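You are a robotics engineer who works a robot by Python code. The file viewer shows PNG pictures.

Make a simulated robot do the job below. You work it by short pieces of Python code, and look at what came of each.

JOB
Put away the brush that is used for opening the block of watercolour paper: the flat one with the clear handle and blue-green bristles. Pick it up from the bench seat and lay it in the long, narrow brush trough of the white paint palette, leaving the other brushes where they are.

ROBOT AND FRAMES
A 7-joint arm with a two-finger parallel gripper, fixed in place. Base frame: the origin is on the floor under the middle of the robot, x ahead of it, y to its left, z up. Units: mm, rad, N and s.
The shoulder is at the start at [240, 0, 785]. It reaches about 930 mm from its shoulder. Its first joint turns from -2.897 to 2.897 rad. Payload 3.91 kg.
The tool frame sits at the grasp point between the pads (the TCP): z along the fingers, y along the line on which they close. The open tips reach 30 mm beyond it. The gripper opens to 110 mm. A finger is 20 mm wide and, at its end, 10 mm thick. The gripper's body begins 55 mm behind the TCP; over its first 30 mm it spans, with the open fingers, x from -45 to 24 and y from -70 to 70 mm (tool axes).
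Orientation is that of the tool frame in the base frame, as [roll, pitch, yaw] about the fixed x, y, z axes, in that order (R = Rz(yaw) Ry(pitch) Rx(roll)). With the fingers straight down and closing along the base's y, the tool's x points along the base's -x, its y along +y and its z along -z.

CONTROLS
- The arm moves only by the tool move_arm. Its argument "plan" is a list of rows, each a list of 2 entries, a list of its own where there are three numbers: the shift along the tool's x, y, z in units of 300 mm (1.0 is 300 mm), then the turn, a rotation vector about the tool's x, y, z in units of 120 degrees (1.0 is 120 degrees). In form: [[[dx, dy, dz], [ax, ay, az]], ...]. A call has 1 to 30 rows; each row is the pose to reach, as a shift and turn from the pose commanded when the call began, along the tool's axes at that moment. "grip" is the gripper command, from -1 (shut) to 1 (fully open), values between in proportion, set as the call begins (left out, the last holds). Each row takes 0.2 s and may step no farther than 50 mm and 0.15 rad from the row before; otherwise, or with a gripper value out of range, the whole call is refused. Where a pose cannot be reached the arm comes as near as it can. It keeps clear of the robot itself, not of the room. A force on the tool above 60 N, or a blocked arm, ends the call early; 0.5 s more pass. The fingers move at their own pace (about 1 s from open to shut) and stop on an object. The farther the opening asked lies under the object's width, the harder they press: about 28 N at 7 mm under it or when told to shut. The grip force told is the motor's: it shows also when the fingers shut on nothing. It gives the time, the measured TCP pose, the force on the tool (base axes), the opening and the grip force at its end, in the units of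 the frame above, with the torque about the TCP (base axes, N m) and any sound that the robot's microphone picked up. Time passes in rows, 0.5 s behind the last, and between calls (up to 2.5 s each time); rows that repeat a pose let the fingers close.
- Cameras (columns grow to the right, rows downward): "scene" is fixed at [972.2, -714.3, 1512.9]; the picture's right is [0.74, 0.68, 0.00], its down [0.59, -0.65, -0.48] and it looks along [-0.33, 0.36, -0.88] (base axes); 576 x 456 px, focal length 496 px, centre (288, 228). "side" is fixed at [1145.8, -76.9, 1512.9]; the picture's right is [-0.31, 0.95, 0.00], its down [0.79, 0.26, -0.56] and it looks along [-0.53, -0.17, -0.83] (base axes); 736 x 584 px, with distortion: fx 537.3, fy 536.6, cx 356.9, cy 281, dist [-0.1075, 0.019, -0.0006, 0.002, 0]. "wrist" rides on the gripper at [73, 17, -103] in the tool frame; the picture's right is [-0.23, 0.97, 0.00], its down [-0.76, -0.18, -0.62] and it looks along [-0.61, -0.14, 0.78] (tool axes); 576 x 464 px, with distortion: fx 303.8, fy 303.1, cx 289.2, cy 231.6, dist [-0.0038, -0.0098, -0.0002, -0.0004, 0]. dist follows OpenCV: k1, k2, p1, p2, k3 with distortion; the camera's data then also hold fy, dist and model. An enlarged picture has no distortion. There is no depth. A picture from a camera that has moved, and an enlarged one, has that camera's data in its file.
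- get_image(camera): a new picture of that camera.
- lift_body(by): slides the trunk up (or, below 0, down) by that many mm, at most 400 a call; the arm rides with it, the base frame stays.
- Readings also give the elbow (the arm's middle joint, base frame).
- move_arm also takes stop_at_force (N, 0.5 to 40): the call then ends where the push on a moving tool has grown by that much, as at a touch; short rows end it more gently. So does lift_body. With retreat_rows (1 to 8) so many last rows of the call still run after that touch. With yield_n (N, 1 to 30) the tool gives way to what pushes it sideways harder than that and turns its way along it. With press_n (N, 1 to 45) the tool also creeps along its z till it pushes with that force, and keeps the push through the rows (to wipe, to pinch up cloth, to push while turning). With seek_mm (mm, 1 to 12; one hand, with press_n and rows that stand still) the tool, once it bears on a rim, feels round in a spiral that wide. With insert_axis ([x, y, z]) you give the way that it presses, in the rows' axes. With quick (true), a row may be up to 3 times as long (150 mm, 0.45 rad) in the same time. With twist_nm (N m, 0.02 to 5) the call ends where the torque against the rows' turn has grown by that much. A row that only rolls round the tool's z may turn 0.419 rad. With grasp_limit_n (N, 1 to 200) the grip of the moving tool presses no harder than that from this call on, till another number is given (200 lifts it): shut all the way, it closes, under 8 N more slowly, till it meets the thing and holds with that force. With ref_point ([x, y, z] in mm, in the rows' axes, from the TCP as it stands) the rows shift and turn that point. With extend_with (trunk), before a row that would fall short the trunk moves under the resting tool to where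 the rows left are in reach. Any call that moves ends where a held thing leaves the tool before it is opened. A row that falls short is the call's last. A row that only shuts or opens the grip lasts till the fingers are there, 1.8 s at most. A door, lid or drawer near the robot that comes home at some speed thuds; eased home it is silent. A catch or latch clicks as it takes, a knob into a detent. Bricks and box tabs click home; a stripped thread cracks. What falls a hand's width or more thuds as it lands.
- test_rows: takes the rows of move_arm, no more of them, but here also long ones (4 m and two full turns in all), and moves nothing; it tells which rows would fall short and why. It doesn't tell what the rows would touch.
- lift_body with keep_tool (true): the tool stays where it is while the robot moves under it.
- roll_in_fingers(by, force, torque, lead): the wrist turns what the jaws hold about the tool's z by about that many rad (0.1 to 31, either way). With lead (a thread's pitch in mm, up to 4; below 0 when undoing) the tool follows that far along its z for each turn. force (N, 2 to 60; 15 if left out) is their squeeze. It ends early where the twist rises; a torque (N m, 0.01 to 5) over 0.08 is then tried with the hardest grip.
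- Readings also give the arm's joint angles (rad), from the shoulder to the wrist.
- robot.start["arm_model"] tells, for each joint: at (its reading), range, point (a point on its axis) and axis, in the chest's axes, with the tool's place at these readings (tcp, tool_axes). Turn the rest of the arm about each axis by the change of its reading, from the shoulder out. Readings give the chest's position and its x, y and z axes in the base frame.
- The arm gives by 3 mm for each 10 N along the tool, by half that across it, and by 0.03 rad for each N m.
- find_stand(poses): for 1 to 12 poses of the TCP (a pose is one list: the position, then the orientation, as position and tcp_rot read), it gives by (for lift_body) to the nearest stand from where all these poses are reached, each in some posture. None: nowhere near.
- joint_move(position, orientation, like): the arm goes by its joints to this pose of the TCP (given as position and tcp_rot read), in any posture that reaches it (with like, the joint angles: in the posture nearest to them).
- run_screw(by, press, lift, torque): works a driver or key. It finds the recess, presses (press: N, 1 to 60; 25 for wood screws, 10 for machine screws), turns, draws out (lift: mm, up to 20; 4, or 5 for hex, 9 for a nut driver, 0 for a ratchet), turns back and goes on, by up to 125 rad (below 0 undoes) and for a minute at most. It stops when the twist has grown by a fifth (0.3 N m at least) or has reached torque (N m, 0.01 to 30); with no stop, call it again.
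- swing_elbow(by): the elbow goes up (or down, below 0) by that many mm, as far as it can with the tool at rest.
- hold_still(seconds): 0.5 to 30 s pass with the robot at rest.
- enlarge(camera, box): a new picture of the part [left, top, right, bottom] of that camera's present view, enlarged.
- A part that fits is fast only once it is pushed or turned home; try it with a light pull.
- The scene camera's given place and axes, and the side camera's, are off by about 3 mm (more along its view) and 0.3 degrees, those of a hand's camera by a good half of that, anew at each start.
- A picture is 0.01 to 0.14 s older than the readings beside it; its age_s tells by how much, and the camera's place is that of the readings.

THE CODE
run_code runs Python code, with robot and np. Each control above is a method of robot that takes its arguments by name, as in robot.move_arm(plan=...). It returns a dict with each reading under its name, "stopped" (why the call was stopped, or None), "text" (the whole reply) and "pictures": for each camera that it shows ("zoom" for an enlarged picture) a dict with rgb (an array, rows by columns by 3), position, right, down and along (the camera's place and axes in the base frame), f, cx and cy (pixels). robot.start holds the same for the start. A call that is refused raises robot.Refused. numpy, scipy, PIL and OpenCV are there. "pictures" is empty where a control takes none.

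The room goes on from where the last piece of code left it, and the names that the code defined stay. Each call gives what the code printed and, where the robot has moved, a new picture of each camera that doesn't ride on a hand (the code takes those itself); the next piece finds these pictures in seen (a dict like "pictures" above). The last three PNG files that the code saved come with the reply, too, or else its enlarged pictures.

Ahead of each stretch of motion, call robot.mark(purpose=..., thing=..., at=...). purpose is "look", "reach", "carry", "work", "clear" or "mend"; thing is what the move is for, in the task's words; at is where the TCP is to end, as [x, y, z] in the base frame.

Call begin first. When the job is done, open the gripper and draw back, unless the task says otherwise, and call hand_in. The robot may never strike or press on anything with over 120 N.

Request:
begin()

```text
The code runs in /workdir/runs/start0.
time_s: 0.0
position: [285.0, -387.9, 901.9]
tcp_rot: [-3.141, -0.001, 3.141]
force: [0.3, -0.1, 0.0]
ft_torque: [-0.01, 0.01, -0.01]
opening: 110.0
grasp_force: 0.1
joint angles: [0.461, 1.955, 0.981, 1.785, -2.124, -2.011, -2.489]
elbow: [519.6, -170.4, 938.1]
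trunk travel left (down, up): [-300.0, 382.0]
chest position: [140.2, 1.1, 784.7]
chest axes: [[1.0, -0.0002, 0.0], [0.0002, 1.0, 0.0], [0.0, 0.0, 1.0]]
at 0 s; pictures: scene, side
```

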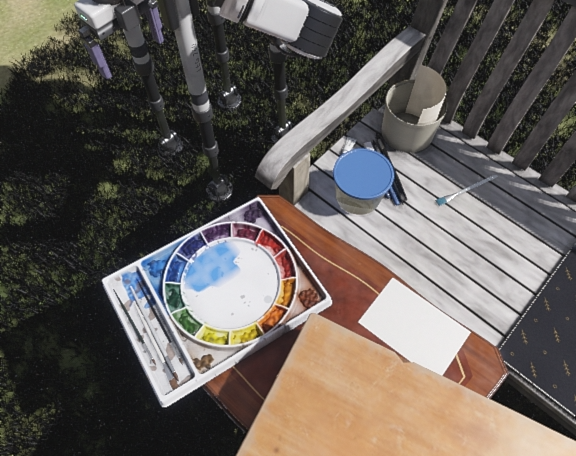

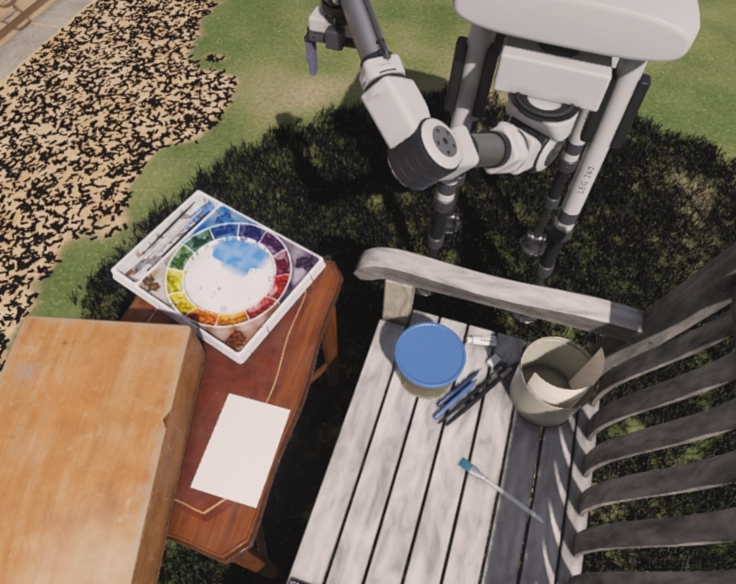

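```python
from PIL import Image
print(robot.start.keys())
print(robot.start['arm_model'])
for k,v in robot.start['pictures'].items():
    print(k,{a:b for a,b in v.items() if a!='rgb'})
Z={}
def zoom(name,cam,box):
    r=robot.enlarge(camera=cam,box=box)
    p=r['pictures']['zoom']; Z[name]=p
    Image.fromarray(p['rgb']).save(name+'.png')
    print(name,p['rgb'].shape,{a:b for a,b in p.items() if a!='rgb'})
    return p
zoom('b_side','side',[440,435,560,535])
zoom('b_scene','scene',[420,150,515,225])
zoom('p_scene','scene',[90,255,240,415])
```

```text
dict_keys(['stopped', 'text', 'time_s', 'position', 'tcp_rot', 'force', 'ft_torque', 'opening', 'grasp_force', 'joint angles', 'elbow', 'trunk travel left (down, up)', 'chest position', 'chest axes', 'pictures', 'arm_model'])
{'at': [0.46059, 1.95425, 0.98018, 1.7846, -2.12337, -2.0101, -2.48971], 'range': [[-2.86234, 2.86234], [-1.15192, 2.16421], [-2.56563, 2.56563], [0.03491, 2.56563], [-2.86234, 2.86234], [-2.00713, 2.00713], [-3.00197, 3.00197]], 'point': [[100.0, 0.0, 100.0], [100.0, 0.0, 0.0], [189.7, -44.5, 40.4], [379.5, -171.4, 152.9], [321.0, -253.7, 218.6], [144.9, -388.2, 322.8], [144.9, -388.2, 252.8]], 'axis': [[0.0, 0.0, -1.0], [-0.4445, -0.8958, 0.0], [0.8307, -0.4123, 0.3741], [0.0308, -0.6369, -0.7703], [-0.7195, -0.5491, 0.4253], [-0.6068, 0.7949, -0.0002], [0.0001, -0.0001, -1.0]], 'slides': [False, False, False, False, False, False, False], 'tcp': [144.9, -388.2, 117.8], 'tool_axes': [[-1.0, -0.0001, -0.0001], [-0.0001, 1.0, -0.0001], [0.0001, -0.0001, -1.0]]}
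scene {'position': array([ 972.2, -714.3, 1512.9]), 'right': array([0.7372, 0.6757, 0.    ]), 'down': array([ 0.5913, -0.6452, -0.4838]), 'along': array([-0.3269,  0.3567, -0.8752]), 'f': 496.3, 'cx': 288.0, 'cy': 228.0, 'age_s': 0.022}
wrist {'position': array([ 212.2, -369.4, 1005.2]), 'right': array([ 2.276e-01,  9.737e-01, -6.000e-04]), 'down': array([ 0.7612, -0.1776,  0.6237]), 'along': array([ 0.6071, -0.1424, -0.7817]), 'f': 303.8, 'cx': 289.2, 'cy': 231.6, 'fy': 303.1, 'dist': array([-0.0038, -0.0098, -0.0002, -0.0004,  0.    ]), 'model': 'radial', 'age_s': 0.038}
side {'position': array([1145.8,  -76.9, 1512.9]), 'right': array([-0.3089,  0.9511,  0.    ]), 'down': array([ 0.7896,  0.2565, -0.5575]), 'along': array([-0.5303, -0.1722, -0.8302]), 'f': 537.3, 'cx': 356.9, 'cy': 281.0, 'fy': 536.6, 'dist': array([-0.1075,  0.019 , -0.0006,  0.002 ,  0.    ]), 'model': 'radial', 'age_s': 0.013}
b_side (582, 736, 3) {'position': array([1145.8,  -76.9, 1512.9]), 'right': array([-0.3089,  0.9511,  0.    ]), 'down': array([ 0.7896,  0.2565, -0.5575]), 'along': array([-0.5303, -0.1722, -0.8302]), 'f': 2879.3, 'cx': -421.8, 'cy': -836.2, 'age_s': 0.013}
b_scene (456, 576, 3) {'position': array([ 972.2, -714.3, 1512.9]), 'right': array([0.7372, 0.6757, 0.    ]), 'down': array([ 0.5913, -0.6452, -0.4838]), 'along': array([-0.3269,  0.3567, -0.8752]), 'f': 3009.2, 'cx': -800.3, 'cy': 473.6, 'age_s': 0.022}
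p_scene (456, 576, 3) {'position': array([ 972.2, -714.3, 1512.9]), 'right': array([0.7372, 0.6757, 0.    ]), 'down': array([ 0.5913, -0.6452, -0.4838]), 'along': array([-0.3269,  0.3567, -0.8752]), 'f': 1414.5, 'cx': 638.5, 'cy': -76.9, 'age_s': 0.022}
at 0 s; pictures: b_side.png, b_scene.png, p_scene.png
```

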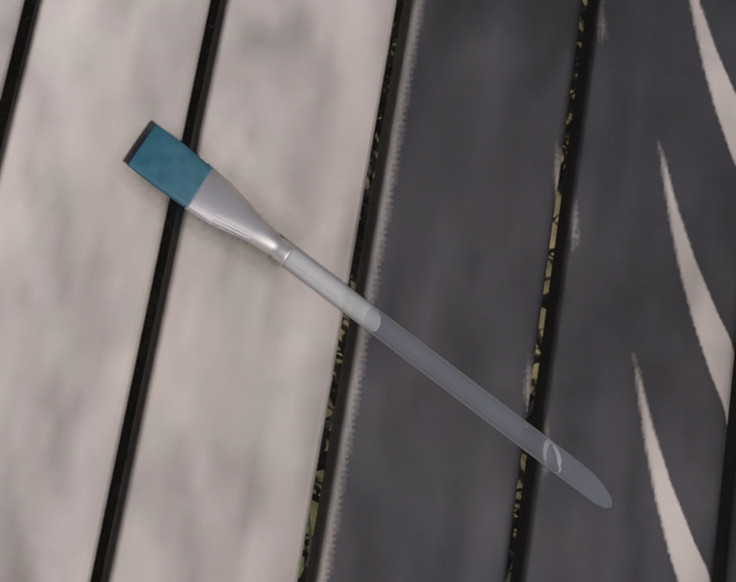

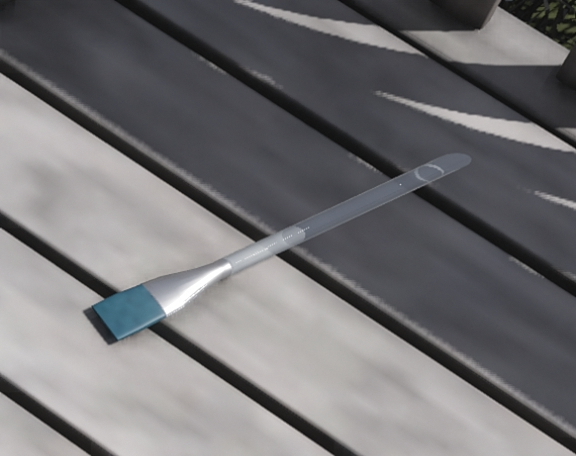

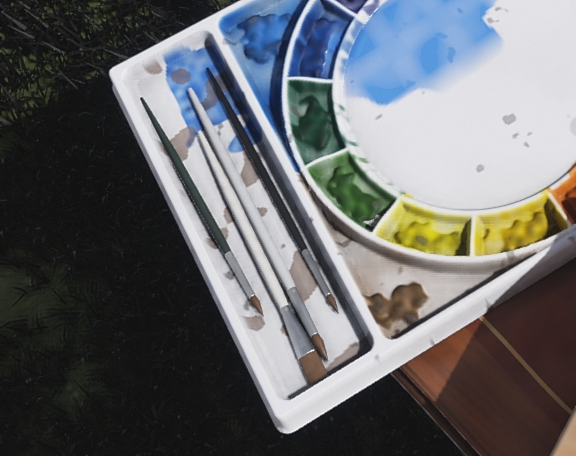

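```python
zoom('p_side','side',[100,180,240,300])
zoom('o_side','side',[400,310,540,435])
zoom('pal_side','side',[100,170,350,375])
```

```text
p_side (582, 736, 3) {'position': array([1145.8,  -76.9, 1512.9]), 'right': array([-0.3089,  0.9511,  0.    ]), 'down': array([ 0.7896,  0.2565, -0.5575]), 'along': array([-0.5303, -0.1722, -0.8302]), 'f': 2526.1, 'cx': 1268.4, 'cy': 490.1, 'age_s': 0.013}
o_side (582, 736, 3) {'position': array([1145.8,  -76.9, 1512.9]), 'right': array([-0.3089,  0.9511,  0.    ]), 'down': array([ 0.7896,  0.2565, -0.5575]), 'along': array([-0.5303, -0.1722, -0.8302]), 'f': 2437.3, 'cx': -153.3, 'cy': -132.1, 'age_s': 0.013}
pal_side (582, 736, 3) {'position': array([1145.8,  -76.9, 1512.9]), 'right': array([-0.3089,  0.9511,  0.    ]), 'down': array([ 0.7896,  0.2565, -0.5575]), 'along': array([-0.5303, -0.1722, -0.8302]), 'f': 1477.2, 'cx': 742.4, 'cy': 315.2, 'age_s': 0.013}
at 0 s; pictures: p_side.png, o_side.png, pal_side.png
```

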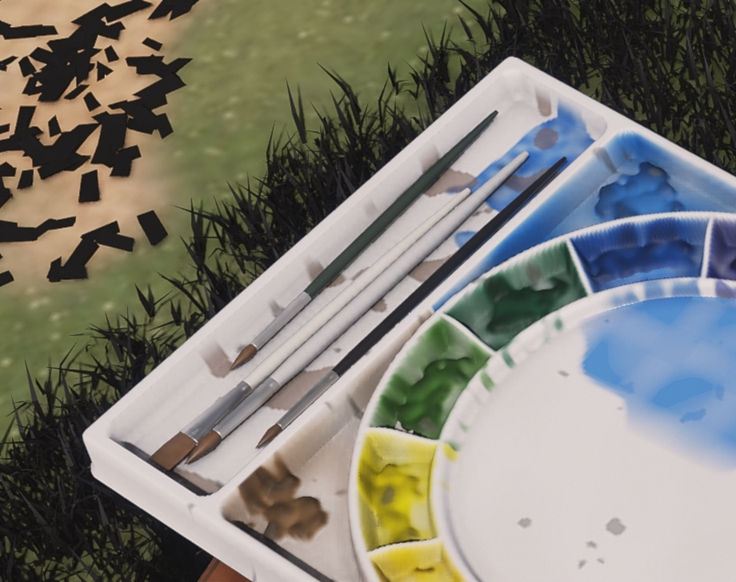

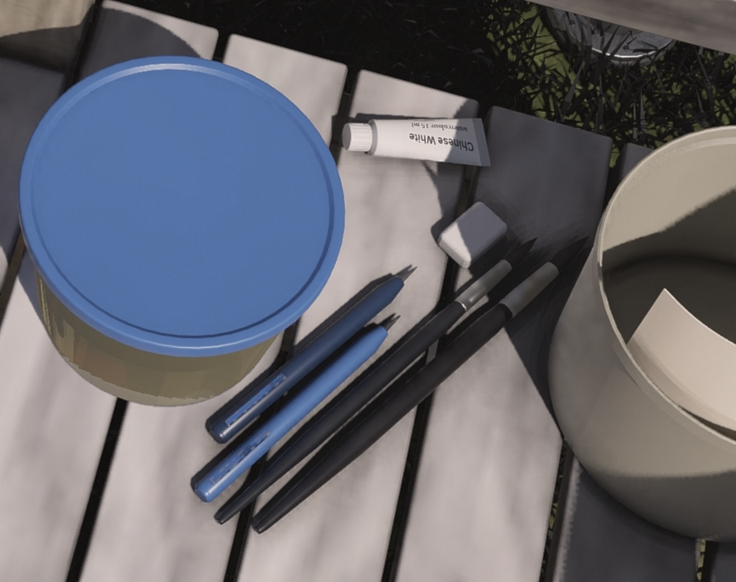

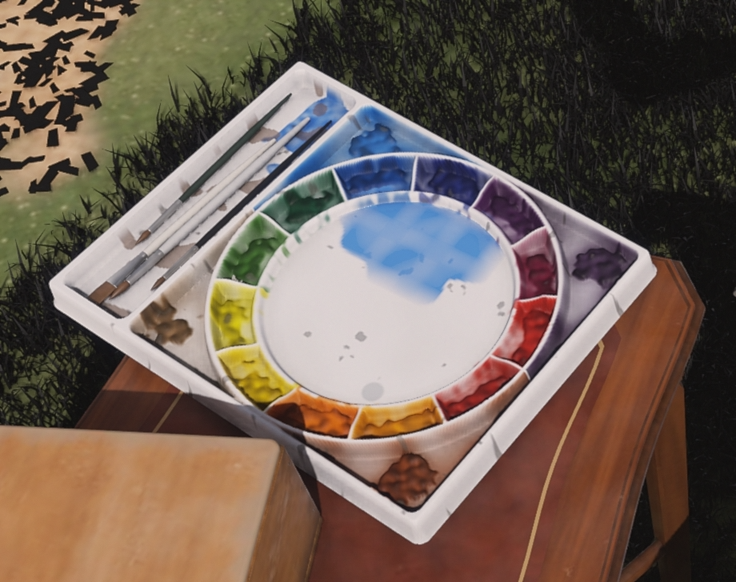

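```python
import cv2
np.set_printoptions(precision=1,suppress=True)
def ray(p,u,v):
    if 'dist' in p and p['dist'] is not None:
        K=np.array([[p['f'],0,p['cx']],[0,p.get('fy',p['f']),p['cy']],[0,0,1]])
        x,y=cv2.undistortPoints(np.array([[[u,v]]],float),K,np.array(p['dist']))[0,0]
    else:
        x=(u-p['cx'])/p['f']; y=(v-p['cy'])/p['f']
    d=p['right']*x+p['down']*y+p['along']
    return np.array(p['position'],float),d/np.linalg.norm(d)
def tri(*obs):
    A=np.zeros((3,3));b=np.zeros(3);rs=[]
    for p,u,v in obs:
        o,d=ray(Z[p] if isinstance(p,str) else p,u,v);M=np.eye(3)-np.outer(d,d);A+=M;b+=M@o;rs.append((o,M))
    X=np.linalg.solve(A,b)
    return X,np.array([np.linalg.norm(M@(X-o)) for o,M in rs])
def onz(p,u,v,z):
    o,d=ray(Z[p] if isinstance(p,str) else p,u,v);return o+d*(z-o[2])/d[2]
def proj(p,X):
    p=Z[p] if isinstance(p,str) else p
    d=np.array(X)-p['position'];x=d@p['right']/(d@p['along']);y=d@p['down']/(d@p['along'])
    if 'dist' in p:
        k1,k2,p1,p2,k3=p['dist'];r2=x*x+y*y;s=1+k1*r2+k2*r2*r2
        x,y=x*s+2*p1*x*y+p2*(r2+2*x*x),y*s+p1*(r2+2*y*y)+2*p2*x*y
    return np.array([p['cx']+p['f']*x,p['cy']+p.get('fy',p['f'])*y])
for n,a,b in [('c1',(154,123),(92,306)),('c2',(128,163),(118,338)),('f1',(212,168),(143,284)),('f2',(187,207),(166,316)),('junc',(287,255),(229,266)),('tip',(610,504),(471,158))]:
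    print(n,*tri(('b_side',*a),('b_scene',*b)))
for n,a,b in [('green end',(496,111),(142,98)),('green tip',(231,368),(263,316)),('green ferr',(306,296),(227,253)),('white end',(527,153),(190,89)),('white tip',(187,462),(327,361)),('black end',(565,158),(208,69)),('black tip',(257,447),(338,313)),('cream end',(469,190),(199,132)),('cornerA',(512,58),(110,69)),('cornerB',(84,435),(280,424))]:
    print(n,*tri(('p_side',*a),('p_scene',*b)))
zoom('t1_scene','scene',[95,255,185,335])
zoom('t2_scene','scene',[125,330,215,410])
zoom('t1_side','side',[150,185,240,255])
```

```text
c1 [796.5  32.8 442.5] [2.6 2.6]
c2 [813.6  26.7 442.9] [2.7 2.7]
f1 [806.1  56.  443.1] [2.5 2.5]
f2 [822.   50.3 441.6] [2.6 2.6]
junc [828.1  87.1 444.3] [2.6 2.6]
tip [874.1 207.3 440.9] [2.7 2.7]
green end [ 483.1 -676.4  620.5] [0.1 0.1]
green tip [ 655.3 -715.9  620.5] [0.1 0.1]
green ferr [ 608.1 -705.7  619.6] [0.7 0.7]
white end [ 501.9 -650.4  620.3] [0.2 0.2]
white tip [ 705.6 -707.2  620.9] [0.2 0.2]
black end [ 498.7 -632.7  619.3] [0. 0.]
black tip [ 688.7 -683.1  620.3] [0.2 0.2]
cream end [ 530.2 -665.8  619.7] [0.2 0.2]
cornerA [ 456.7 -678.6  630.3] [0.9 0.9]
cornerB [ 713.4 -750.1  630.2] [2. 2.]
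t1_scene (456, 576, 3) {'position': array([ 972.2, -714.3, 1512.9]), 'right': array([0.7, 0.7, 0. ]), 'down': array([ 0.6, -0.6, -0.5]), 'along': array([-0.3,  0.4, -0.9]), 'f': 2828.9, 'cx': 1131.6, 'cy': -153.9, 'age_s': 0.022}
t2_scene (456, 576, 3) {'position': array([ 972.2, -714.3, 1512.9]), 'right': array([0.7, 0.7, 0. ]), 'down': array([ 0.6, -0.6, -0.5]), 'along': array([-0.3,  0.4, -0.9]), 'f': 2828.9, 'cx': 960.6, 'cy': -581.4, 'age_s': 0.022}
t1_side (582, 736, 3) {'position': array([1145.8,  -76.9, 1512.9]), 'right': array([-0.3,  1. ,  0. ]), 'down': array([ 0.8,  0.3, -0.6]), 'along': array([-0.5, -0.2, -0.8]), 'f': 4213.6, 'cx': 1658.9, 'cy': 778.3, 'age_s': 0.013}
at 0 s; pictures: t1_scene.png, t2_scene.png, t1_side.png
```

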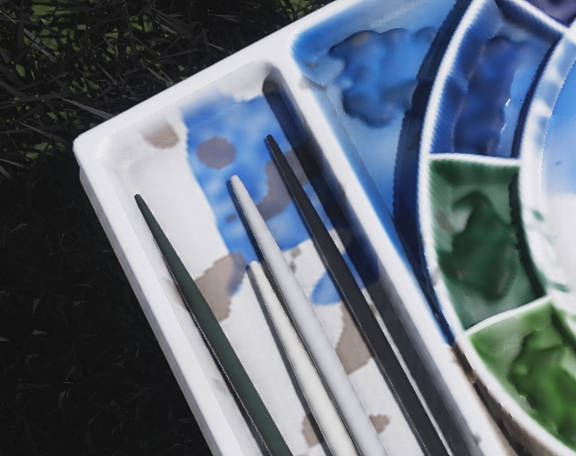

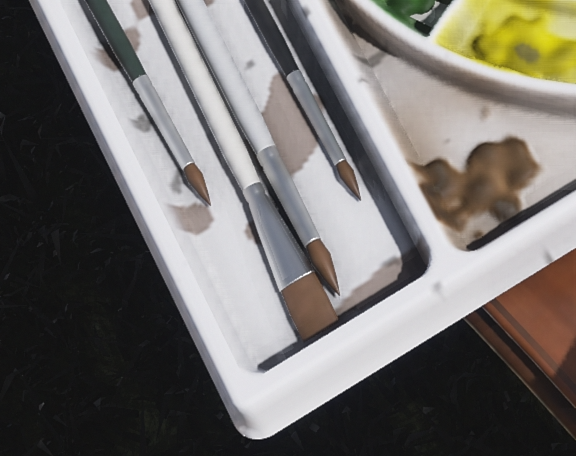

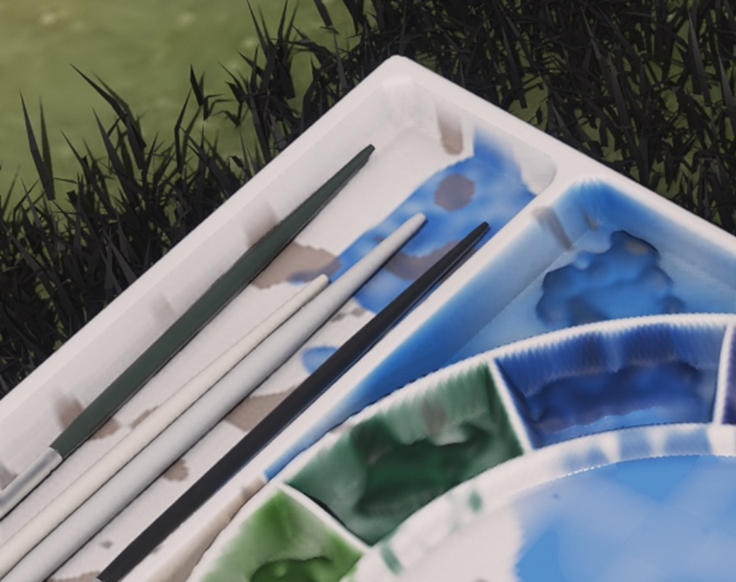

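```python
np.set_printoptions(precision=2,suppress=True)
def projN(p,X):
    p=Z[p] if isinstance(p,str) else p
    d=X-p['position'];w=d@p['along'];x=d@p['right']/w;y=d@p['down']/w
    if 'dist' in p:
        k1,k2,p1,p2,k3=p['dist'];r2=x*x+y*y;s=1+k1*r2+k2*r2*r2
        x,y=x*s+2*p1*x*y+p2*(r2+2*x*x),y*s+p1*(r2+2*y*y)+2*p2*x*y
    return p['cx']+p['f']*x,p['cy']+p.get('fy',p['f'])*y
def ortho(p,O,e1,z,ur,vr,s=4,grid=True):
    p=Z[p] if isinstance(p,str) else p
    e1=np.array([e1[0],e1[1],0.]);e1/=np.linalg.norm(e1);e2=np.array([-e1[1],e1[0],0])
    us=np.arange(ur[0],ur[1],1/s);vs=np.arange(vr[1],vr[0],-1/s)
    U,V=np.meshgrid(us,vs)
    X=np.array([O[0],O[1],z])+U[...,None]*e1+V[...,None]*e2
    a,b=projN(p,X)
    im=cv2.remap(np.ascontiguousarray(p['rgb']),a.astype(np.float32),b.astype(np.float32),cv2.INTER_CUBIC)
    if grid:
        for u in range(int(np.ceil(ur[0]/20)*20),int(ur[1]),20):
            x=int((u-ur[0])*s);cv2.line(im,(x,0),(x,8),(255,0,0),1);cv2.putText(im,str(u),(x+2,20),0,0.4,(255,0,0),1)
        for v in range(int(np.ceil(vr[0]/10)*10),int(vr[1]),10):
            y=int((vr[1]-v)*s);cv2.line(im,(0,y),(8,y),(255,0,0),1);cv2.putText(im,str(v),(10,y+4),0,0.4,(255,0,0),1)
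    return im
A=np.array([456.7,-678.6]);B=np.array([713.4,-750.1]);e=(B-A)/np.linalg.norm(B-A);print(e,np.degrees(np.arctan2(e[1],e[0])),np.linalg.norm(B-A))
Image.fromarray(np.vstack([ortho(k,A,e,620,(-20,290),(-15,90)) for k in('p_scene','p_side')])).save('o620.png')
Image.fromarray(np.vstack([ortho(k,A,e,632,(-20,290),(-15,90)) for k in('p_scene','p_side')])).save('o632.png')
```

```text
[ 0.96 -0.27] -15.564394477450284 266.47164952392217
at 0 s; pictures: o620.png, o632.png
```

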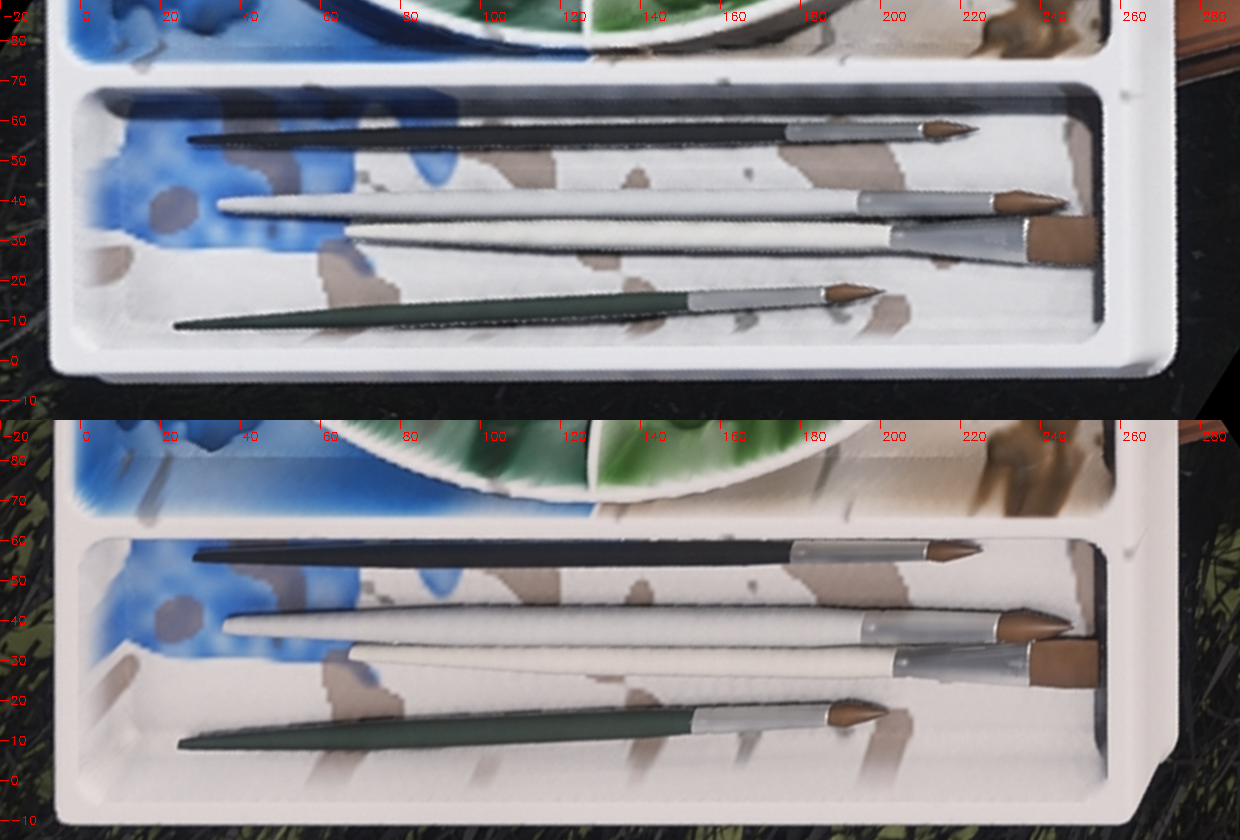

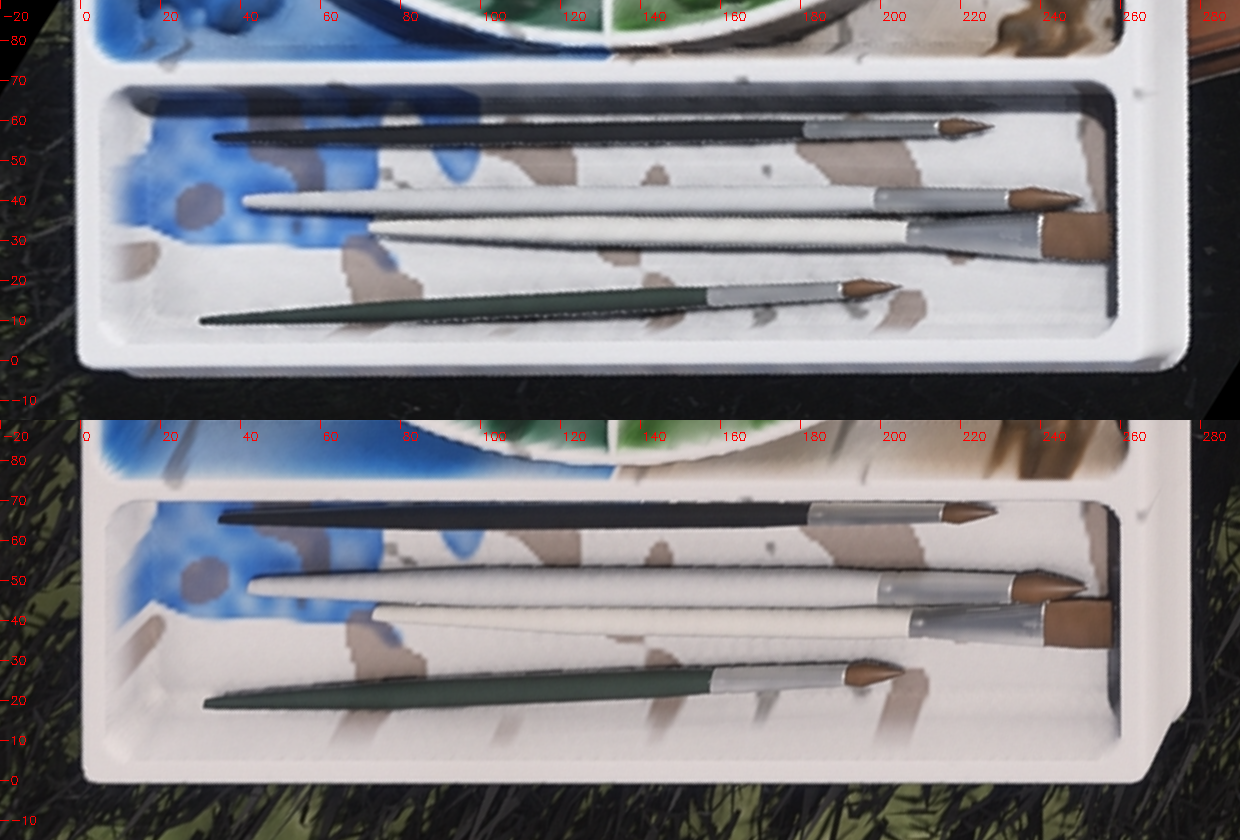

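```python
Z['scene']=robot.start['pictures']['scene'];Z['side']=robot.start['pictures']['side'];Z['w0']=robot.start['pictures']['wrist']
Image.fromarray(Z['w0']['rgb']).save('w0.png')
zoom('bench_scene','scene',[240,0,576,266])
zoom('bench_side','side',[340,220,736,534])
```

```text
bench_scene (456, 576, 3) {'position': array([ 972.2, -714.3, 1512.9]), 'right': array([0.74, 0.68, 0.  ]), 'down': array([ 0.59, -0.65, -0.48]), 'along': array([-0.33,  0.36, -0.88]), 'f': 850.8, 'cx': 82.3, 'cy': 390.9, 'age_s': 0.022}
bench_side (582, 736, 3) {'position': array([1145.8,  -76.9, 1512.9]), 'right': array([-0.31,  0.95,  0.  ]), 'down': array([ 0.79,  0.26, -0.56]), 'along': array([-0.53, -0.17, -0.83]), 'f': 925.3, 'cx': 31.3, 'cy': 110.5, 'age_s': 0.013}
at 0 s; pictures: w0.png, bench_scene.png, bench_side.png
```

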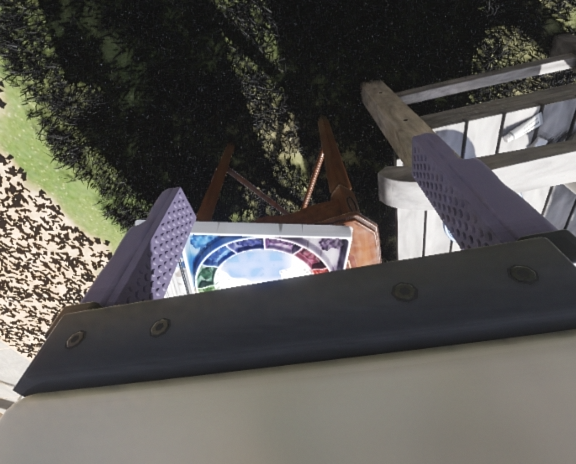

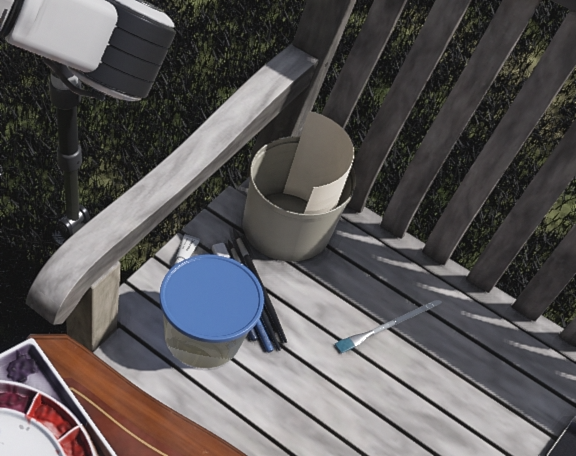

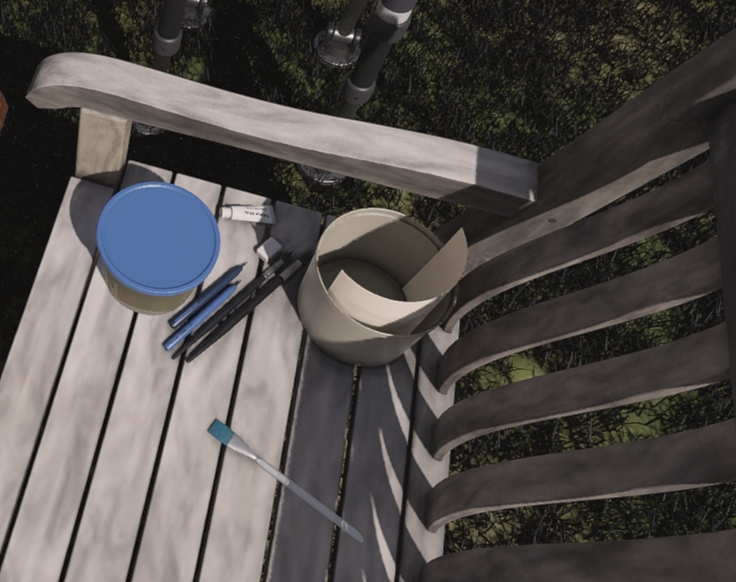

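```python
for n,a,b in [('armrest rear in',(537,200),(316,66)),('armrest rear out',(538,163),(291,45)),('paper corner1',(342,270),(313,187)),('paper corner2',(462,228),(308,112)),('lid c',(158,238),(212,297)),('armfront',(28,97),(55,322)),('slat base',(432,530),(484,290))]:
    print(n,*tri(('bench_side',*a),('bench_scene',*b)))
for n,a,b in [('box corner',(192,326),(312,314)),('box notch',(166,418),(402,362)),('pal corner C',(325,262),(259,198)),('pal corner D',(241,360),(331,298)),('paper c',(229,394),(393,278))]:
    print(n,*tri(('side',*a),('scene',*b)))
from scipy.spatial.transform import Rotation as Rot
def Rdown(xdeg):
    a=np.radians(xdeg);x=np.array([np.cos(a),np.sin(a),0]);z=np.array([0,0,-1.]);return np.column_stack([x,np.cross(z,x),z])
def eul(R): return Rot.from_matrix(R).as_euler('xyz')
P0=np.array(robot.start['position']);R0=Rot.from_euler('xyz',robot.start['tcp_rot']).as_matrix()
def rows(Pc,Rc,poses):
    return [[list(map(float,Rc.T@(np.array(P)-Pc)/300)),list(map(float,Rot.from_matrix(Rc.T@R).as_rotvec()/np.radians(120)))] for P,R in poses]
Rg=Rdown(248.7);Rp=Rdown(164.4)
r=robot.test_rows(plan=rows(P0,R0,[([560,-200,880],Rdown(205)),([780,40,750],Rdown(240)),([835,100,560],Rg),([835,100,465],Rg),([800,50,700],Rdown(240)),([650,-300,800],Rdown(200)),([560,-680,720],Rp),([560,-680,650],Rp)]))
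print(r)
print(robot.find_stand(poses=[[835,100,465,*eul(Rg)],[560,-680,650,*eul(Rp)]]))
```

```text
armrest rear in [523.81 295.12 629.42] [0.25 0.25]
armrest rear out [478.46 292.6  639.68] [3.28 3.28]
paper corner1 [655.47 111.19 607.93] [3.5 3.5]
paper corner2 [563.85 229.76 605.22] [3.35 3.35]
lid c [641.95 -83.38 533.94] [2.98 2.98]
armfront [ 527.54 -281.09  576.01] [1.73 1.73]
slat base [884.8  246.65 488.97] [29.13 29.13]
box corner [ 813.56 -482.8   714.87] [1.58 1.58]
box notch [ 973.32 -446.14  714.7 ] [0.55 0.55]
pal corner C [ 546.58 -339.05  618.71] [3. 3.]
pal corner D [ 805.51 -409.22  622.37] [2.91 2.91]
paper c [ 895.43 -356.61  741.74] [16.51 16.51]
{'stopped': None, 'text': 'would fall short: row 7, 8 (row 7: the arm is stretched; short by 58.0 mm and 0.087 rad; no clear posture reaches the last pose from here; it does with the tool turned by [-0.454, -0.262, 0.0] rad about the base axes; with extend_with the robot looks for a place from which the rows are in reach)', 'would fall short': 'row 7, 8 (row 7: the arm is stretched; short by 58.0 mm and 0.087 rad; no clear posture reaches the last pose from here; it does with the tool turned by [-0.454, -0.262, 0.0] rad about the base axes; with extend_with the robot looks for a place from which the rows are in reach)', 'pictures': {}}
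{'stopped': None, 'text': 'by: None', 'by': None, 'pictures': {}}
at 0 s; pictures: scene, side
```

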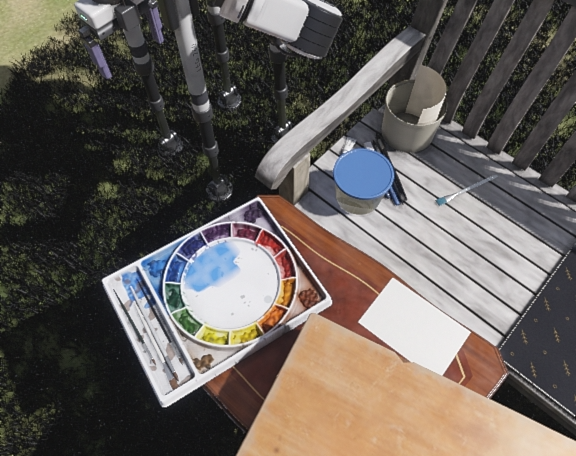

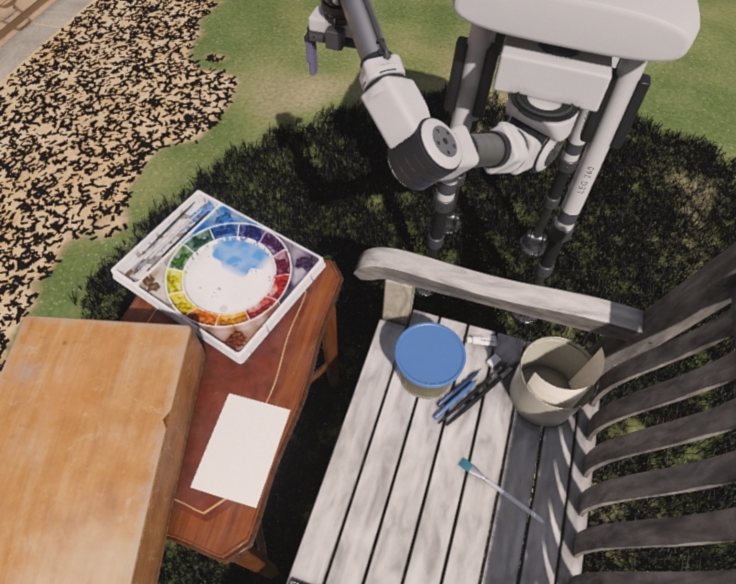

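```python
am=robot.start['arm_model'];q0=np.array(am['at']);PT=np.array(am['point']);AX=np.array(am['axis']);AX/=np.linalg.norm(AX,axis=1)[:,None]
RNG=np.array(am['range']);CH0=np.array(robot.start['chest position'])
def fk(q,ch=CH0):
    R=np.eye(3);t=np.zeros(3);pts=[]
    for i in range(7):
        pts.append(R@PT[i]+t+ch)
        Ri=Rot.from_rotvec(AX[i]*(q[i]-q0[i])).as_matrix()
        t=t+R@(PT[i]-Ri@PT[i]);R=R@Ri
    return R@np.array(am['tcp'])+t+ch,R@np.array(am['tool_axes']).T,np.array(pts)
for q4 in [0.035,0.1,0.2,0.3,0.4,0.5,0.6,0.8]:
    q=q0.copy();q[3]=q4;_,_,pts=fk(q);print(q4,np.linalg.norm(pts[5]-pts[1]))
def Rt(xdeg,pitch=0,roll=0):
    # pitch>0: wrist leans toward tool +x
    return Rdown(xdeg)@Rot.from_euler('y',-np.radians(pitch)).as_matrix()@Rot.from_euler('x',np.radians(roll)).as_matrix()
print(Rt(164.4,15))
e3=np.array([e[0],e[1],0]);n3=np.array([-e[1],e[0],0]);A3=np.array([A[0],A[1],0])
for pit in (8,10,12,15,18,20):
    R=Rt(164.4,pit);G=A3+85*e3+23*n3+[0,0,627];T=G-26*R[:,2]
    W=T-205*R[:,2]
    r=robot.test_rows(plan=rows(P0,R0,[([560,-400,800],Rt(190,pit)),(T+[0,0,60],R),(T,R)]))
    print(pit,T,np.linalg.norm(W-[240,1,785]),r['text'])
zoom('g_scene','scene',[60,0,180,95])
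zoom('g_side','side',[280,0,400,95])
```

```text
0.035 721.2569469862215
0.1 722.7575035757724
0.2 723.5751905188357
0.3 722.5843163239681
0.4 719.7873576606513
0.5 715.1913054690059
0.6 708.8076474860857
0.8 690.7457656312807
[[-0.93  0.27  0.25]
 [ 0.26  0.96 -0.07]
 [-0.26  0.   -0.97]]
8 [ 541.27 -678.28  652.75] 728.7113364602088 would fall short: row 2, 3 (row 2: the arm is stretched; short by 16.0 mm and 0.017 rad; the last pose is in reach with the trunk moved by 50.0 mm; with extend_with the robot looks for a place from which the rows are in reach)
10 [ 540.41 -678.04  652.61] 723.7609885763482 would fall short: row 2, 3 (row 2: the arm is stretched; short by 10.0 mm and 0.017 rad; another posture of the arm reaches the last pose; with extend_with the robot looks for a place from which the rows are in reach)
12 [ 539.55 -677.8   652.43] 718.8698623326434 would fall short: row 2 (row 2: the arm is stretched; short by 4.0 mm and 0.0 rad; another posture of the arm reaches the last pose; with extend_with the robot looks for a place from which the rows are in reach)
15 [ 538.27 -677.44  652.11] 711.6600598905454 every row is in reach
18 [ 537.02 -677.09  651.73] 704.6244531407506 every row is in reach
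20 [ 536.19 -676.86  651.43] 700.0430860992775 every row is in reach
g_scene (456, 576, 3) {'position': array([ 972.2, -714.3, 1512.9]), 'right': array([0.74, 0.68, 0.  ]), 'down': array([ 0.59, -0.65, -0.48]), 'along': array([-0.33,  0.36, -0.88]), 'f': 2382.3, 'cx': 1094.4, 'cy': 1094.4, 'age_s': 0.022}
g_side (582, 736, 3) {'position': array([1145.8,  -76.9, 1512.9]), 'right': array([-0.31,  0.95,  0.  ]), 'down': array([ 0.79,  0.26, -0.56]), 'along': array([-0.53, -0.17, -0.83]), 'f': 3071.9, 'cx': 469.8, 'cy': 1660.8, 'age_s': 0.013}
at 0 s; pictures: scene, side, g_scene.png, g_side.png
```

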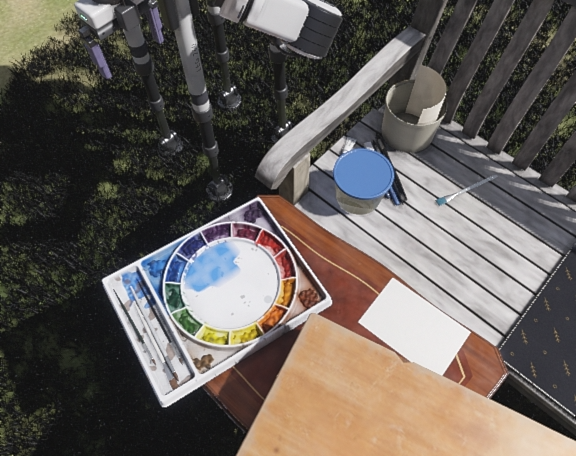

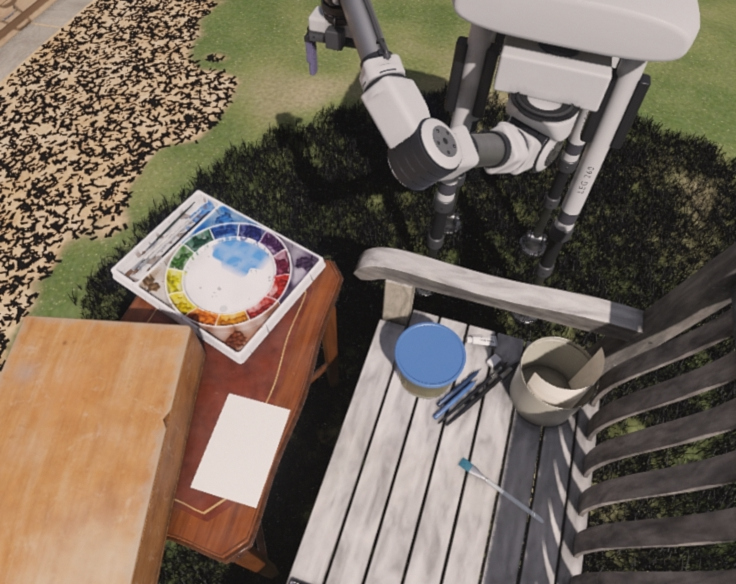

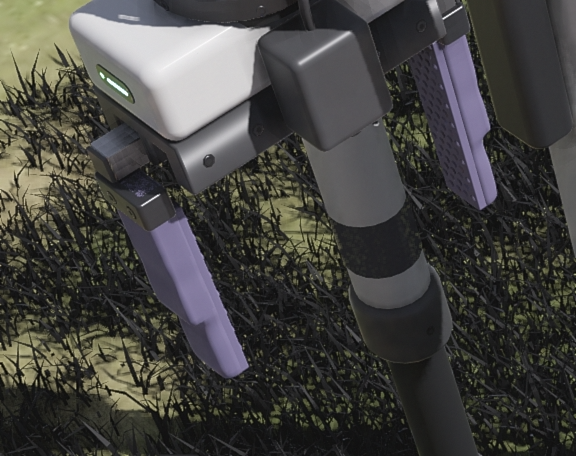

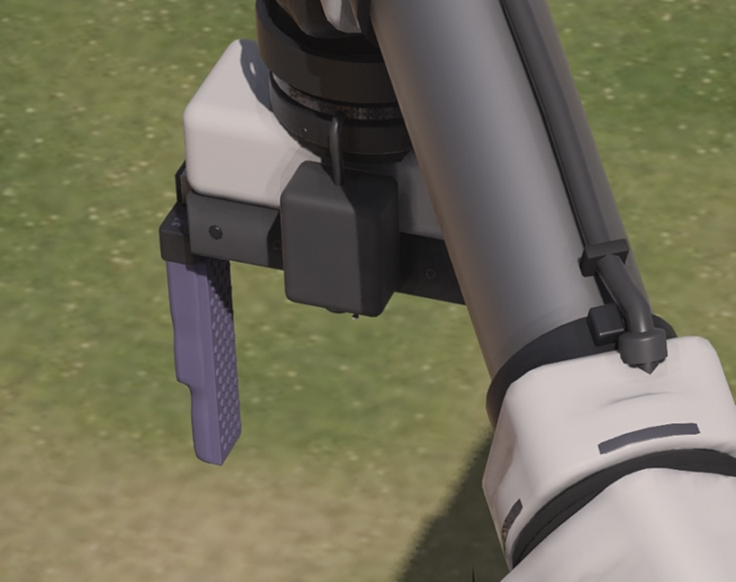

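```python
zoom('f_l','wrist',[110,175,230,272])
zoom('f_r','wrist',[390,120,540,240])
def ortho3(p,O,a,b,ur,vr,s=8,step=10):
    p=Z[p] if isinstance(p,str) else p
    us=np.arange(ur[0],ur[1],1/s);vs=np.arange(vr[1],vr[0],-1/s)
    U,V=np.meshgrid(us,vs)
    X=np.array(O)+U[...,None]*np.array(a)+V[...,None]*np.array(b)
    aa,bb=projN(p,X)
    im=cv2.remap(np.ascontiguousarray(p['rgb']),aa.astype(np.float32),bb.astype(np.float32),cv2.INTER_CUBIC)
    for u in range(int(np.ceil(ur[0]/step)*step),int(ur[1]),step):
        x=int((u-ur[0])*s);cv2.line(im,(x,0),(x,8),(255,0,0),1);cv2.putText(im,str(u),(x+2,20),0,0.4,(255,0,0),1)
    for v in range(int(np.ceil(vr[0]/step)*step),int(vr[1]),step):
        y=int((vr[1]-v)*s);cv2.line(im,(0,y),(8,y),(255,0,0),1);cv2.putText(im,str(v),(10,y+4),0,0.4,(255,0,0),1)
    return im
Image.fromarray(np.hstack([ortho3(k,P0+s_*55*R0[:,1],R0[:,0],R0[:,2],(-30,30),(-30,45)) for k,s_ in(('f_l',-1),('f_r',1))])).save('fing.png')
```

```text
f_l (461, 576, 3) {'position': array([ 212.2, -369.4, 1005.2]), 'right': array([ 0.23,  0.97, -0.  ]), 'down': array([ 0.76, -0.18,  0.62]), 'along': array([ 0.61, -0.14, -0.78]), 'f': 1436.9, 'cx': 852.6, 'cy': 268.7, 'age_s': 0.038}
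f_r (461, 576, 3) {'position': array([ 212.2, -369.4, 1005.2]), 'right': array([ 0.23,  0.97, -0.  ]), 'down': array([ 0.76, -0.18,  0.62]), 'along': array([ 0.61, -0.14, -0.78]), 'f': 1146.2, 'cx': -380.7, 'cy': 427.4, 'age_s': 0.038}
at 0 s; pictures: f_l.png, f_r.png, fing.png
```

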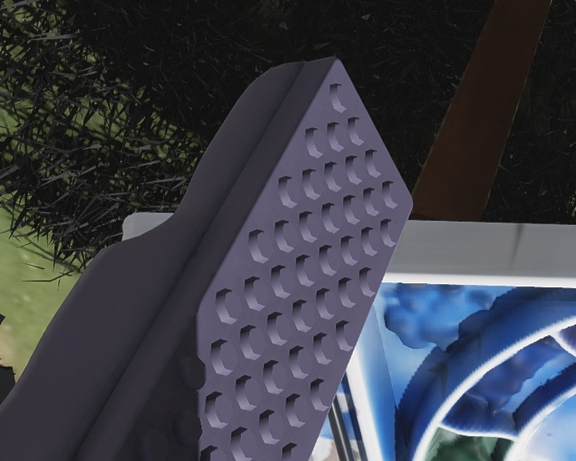

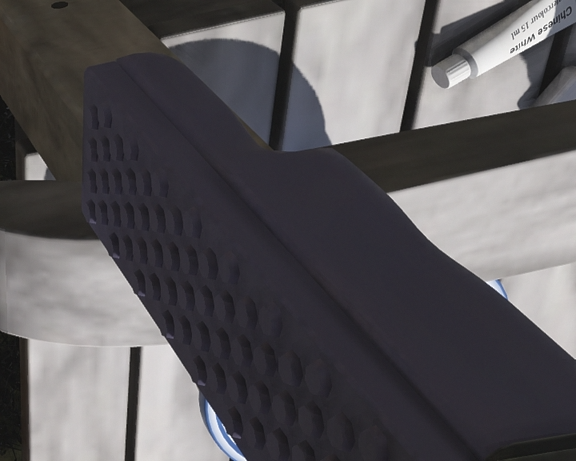

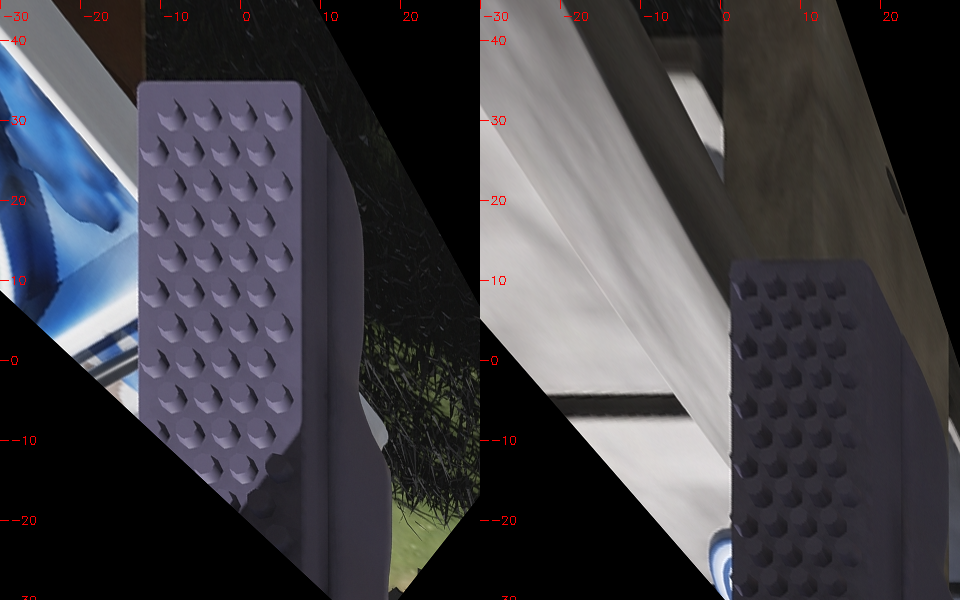

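```python
from scipy.optimize import least_squares
def err(q,P,R,ch=CH0):
    p,Rq,_=fk(q,ch);return np.r_[p-P,300*Rot.from_matrix(Rq@R.T).as_rotvec()]
def swivel(q):
    _,_,pts=fk(q);S,E,W=pts[1],pts[3],pts[5];d=(W-S)/np.linalg.norm(W-S);l=np.cross([0,0,1],d);l/=np.linalg.norm(l);u=np.cross(d,l)
    return np.degrees(np.arctan2((E-S)@u,(E-S)@l))
def ik(P,R,qi,sw=None):
    f=(lambda q:np.r_[err(q,P,R),3*(swivel(q)-sw)]) if sw is not None else (lambda q:np.r_[err(q,P,R),1.0*(q-qi)])
    s=least_squares(f,np.clip(qi,RNG[:,0]+1e-4,RNG[:,1]-1e-4),bounds=(RNG[:,0],RNG[:,1]));return s.x,np.linalg.norm(err(s.x,P,R))
from scipy.spatial.transform import Slerp
HEAD=np.array([805.0,29.7,442.5]);TIP=np.array([874.1,207.3,441]);bd=(TIP-HEAD);bd[2]=0;L=np.linalg.norm(bd);bd/=L;ang=np.degrees(np.arctan2(bd[1],bd[0]));print(L,ang)
PIT=17
Rg=Rt(ang+180,PIT);Gg=HEAD+76*bd;Tg=Gg-26*Rg[:,2];Tpre=Tg-90*Rg[:,2];print(Tg,Tpre)
print('start swivel',swivel(q0))
q=q0.copy();sl=Slerp([0,1],Rot.from_matrix([R0,Rg]))
for t in np.linspace(0,1,21)[1:]:
    P=P0+(Tpre-P0)*t+[0,0,90*np.sin(np.pi*t)];q,er=ik(P,sl(t).as_matrix(),q)
    if round(t*20)%4==0: print(round(t,2),q,round(er,1),fk(q)[2][3],round(swivel(q)))
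qq=q
for sw in (20,40,55,70,90):
    qq,er=ik(Tpre,Rg,qq,sw);qg,er2=ik(Tg,Rg,qq);print(sw,qq,round(er,1),fk(qq)[2][3],'| grasp',qg,fk(qg)[2][3])
```

```text
190.56906884381846 68.74015405884874
[829.8   93.44 467.36] [820.26  68.92 553.43]
start swivel -2.442089739260088
0.2 [ 0.02  1.95  0.93  1.98 -2.21 -2.01 -2.48] 0.0 [566.18 -32.63 937.92] 0
0.4 [-0.39  1.89  0.96  2.08 -2.12 -2.01 -2.35] 0.0 [560.66 102.97 918.13] 0
0.6 [-0.67  1.76  1.12  2.09 -1.84 -2.   -2.19] 0.0 [534.51 195.14 865.99] -4
0.8 [-0.82  1.63  1.37  1.95 -1.5  -1.87 -2.05] 0.0 [509.26 241.33 812.48] -4
1.0 [-0.81  1.5   1.59  1.57 -1.23 -1.66 -1.95] 0.0 [513.93 236.24 759.08] -2
20 [-0.77  1.77  1.87  1.57 -1.5  -1.4  -2.01] 0.0 [519.66 222.67 845.38] | grasp [-0.75  1.64  1.97  1.47 -1.39 -1.29 -1.98] [526.45 222.03 795.94]
40 [-0.66  1.99  2.15  1.57 -1.75 -1.15 -1.99] 0.0 [524.86 182.95 914.23] | grasp [-0.63  1.84  2.25  1.47 -1.65 -1.06 -1.99] [542.11 186.24 858.52]
55 [-0.52  2.13  2.4   1.57 -1.97 -0.98 -1.93] 0.0 [528.35 138.87 954.6 ] | grasp [-0.49  1.96  2.49  1.47 -1.87 -0.88 -1.95] [552.85 144.84 896.34]
70 [-0.41  2.16  2.57  1.52 -2.11 -0.91 -1.86] 11.2 [537.24 107.78 961.52] | grasp [-0.45  1.99  2.57  1.47 -1.94 -0.83 -1.93] [555.65 130.87 905.24]
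90 [-0.41  2.16  2.57  1.52 -2.12 -0.91 -1.86] 11.2 [537.27 107.68 961.52] | grasp [-0.45  1.99  2.57  1.47 -1.94 -0.83 -1.93] [555.65 130.87 905.24]
at 0 s; pictures: none, as the robot has not moved
```

```python
Tpre=Tg-110*Rg[:,2]
qpre,er=ik(Tpre,Rg,np.array([-0.66,1.99,2.15,1.57,-1.75,-1.15,-1.99]),38);print(qpre,er,Tpre)
for t in np.linspace(0,1,11):
    q=q0+(qpre-q0)*t;p,R,pts=fk(q);d=(Tpre-P0)/np.linalg.norm(Tpre-P0);off=(p-P0)-((p-P0)@d)*d
    print(round(t,1),p,round(np.linalg.norm(off)),'z',R[:,2],'el',pts[3],'wr',pts[5])
Rp=Rt(164.4,PIT);Gp=A3+88*e3+23*n3+[0,0,627];Tp=Gp-26*Rp[:,2]
q,_=ik(Tg,Rg,qpre)
way=[(Tg+[-10,-20,100],Rg),(np.array([780,-100,700]),Rt(230,PIT)),(np.array([690,-350,750]),Rt(200,PIT)),(np.array([580,-580,740]),Rt(172,PIT)),(Tp-50*Rp[:,2],Rp),(Tp,Rp)]
Pp,Rq=Tg,Rg
for P,R in way:
    sl=Slerp([0,1],Rot.from_matrix([Rq,R]))
    for t in np.linspace(0,1,6)[1:]:
        q,er=ik(Pp+(P-Pp)*t,sl(t).as_matrix(),q)
    print(P,q,round(er,1),fk(q)[2][3]);Pp,Rq=P,R
```

```text
[-0.68  2.    2.09  1.58 -1.75 -1.2  -2.  ] 5.480475927062121e-13 [818.14  63.47 572.56]
0.0 [ 285.1 -387.1  902.5] 1 z [ 0. -0. -1.] el [ 519.7 -170.3  937.6] wr [ 285.1 -387.1 1107.5]
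0.1 [ 338.37 -405.65  871.65] 50 z [-0.    0.01 -1.  ] el [ 537.18 -139.56  936.01] wr [ 339.23 -407.78 1076.64]
0.2 [ 400.26 -413.44  838.72] 98 z [-0.    0.02 -1.  ] el [ 551.48 -106.68  934.24] wr [ 400.73 -416.84 1043.69]
0.3 [ 468.36 -407.84  804.23] 138 z [ 0.01  0.02 -1.  ] el [562.29 -71.96 932.34] wr [ 466.98 -412.43 1009.18]
0.4 [ 539.55 -386.83  768.77] 168 z [ 0.02  0.03 -1.  ] el [569.3  -35.74 930.35] wr [ 534.95 -393.31  973.61]
0.5 [ 610.17 -349.19  732.97] 184 z [ 0.04  0.05 -1.  ] el [572.24   1.57 928.31] wr [ 601.33 -358.95  937.55]
0.6 [ 676.24 -294.64  697.51] 184 z [ 0.07  0.07 -1.  ] el [570.9   39.51 926.27] wr [ 662.73 -309.58  901.52]
0.7 [ 733.7  -223.9   663.09] 167 z [ 0.09  0.11 -0.99] el [565.09  77.56 924.27] wr [ 715.8  -246.18  866.09]
0.8 [ 778.66 -138.71  630.37] 130 z [ 0.1   0.16 -0.98] el [554.71 115.16 922.35] wr [ 757.47 -170.48  831.78]
0.9 [807.73 -41.76 600.  ] 74 z [ 0.11  0.21 -0.97] el [539.75 151.72 920.57] wr [785.05 -84.89 799.12]
1.0 [818.14  63.47 572.56] 0 z [ 0.11  0.27 -0.96] el [520.27 186.61 918.95] wr [796.43   7.63 768.61]
[819.8   73.44 567.36] [-0.69  1.99  2.1   1.57 -1.74 -1.19 -1.98] 0.0 [519.14 190.9  915.25]
[ 780 -100  700] [-0.54  2.16  1.84  1.68 -1.87 -1.38 -1.91] 0.0 [518.72 127.09 978.17]
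[ 690 -350  750] [-0.04  2.15  1.75  1.55 -1.87 -1.49 -1.79] 0.0 [546.64 -20.58 975.75]
[ 580 -580  740] [ 0.58  1.99  1.82  1.07 -1.76 -1.53 -1.47] 0.0 [ 499.18 -210.77  922.24]
[ 526.24 -674.08  699.68] [ 0.93  1.84  1.88  0.63 -1.7  -1.52 -1.26] 0.0 [ 421.92 -300.19  868.84]
[ 540.32 -678.01  651.86] [ 0.94  1.77  1.91  0.6  -1.67 -1.45 -1.25] 0.0 [ 424.26 -304.87  842.83]
at 0 s; pictures: none, as the robot has not moved
```

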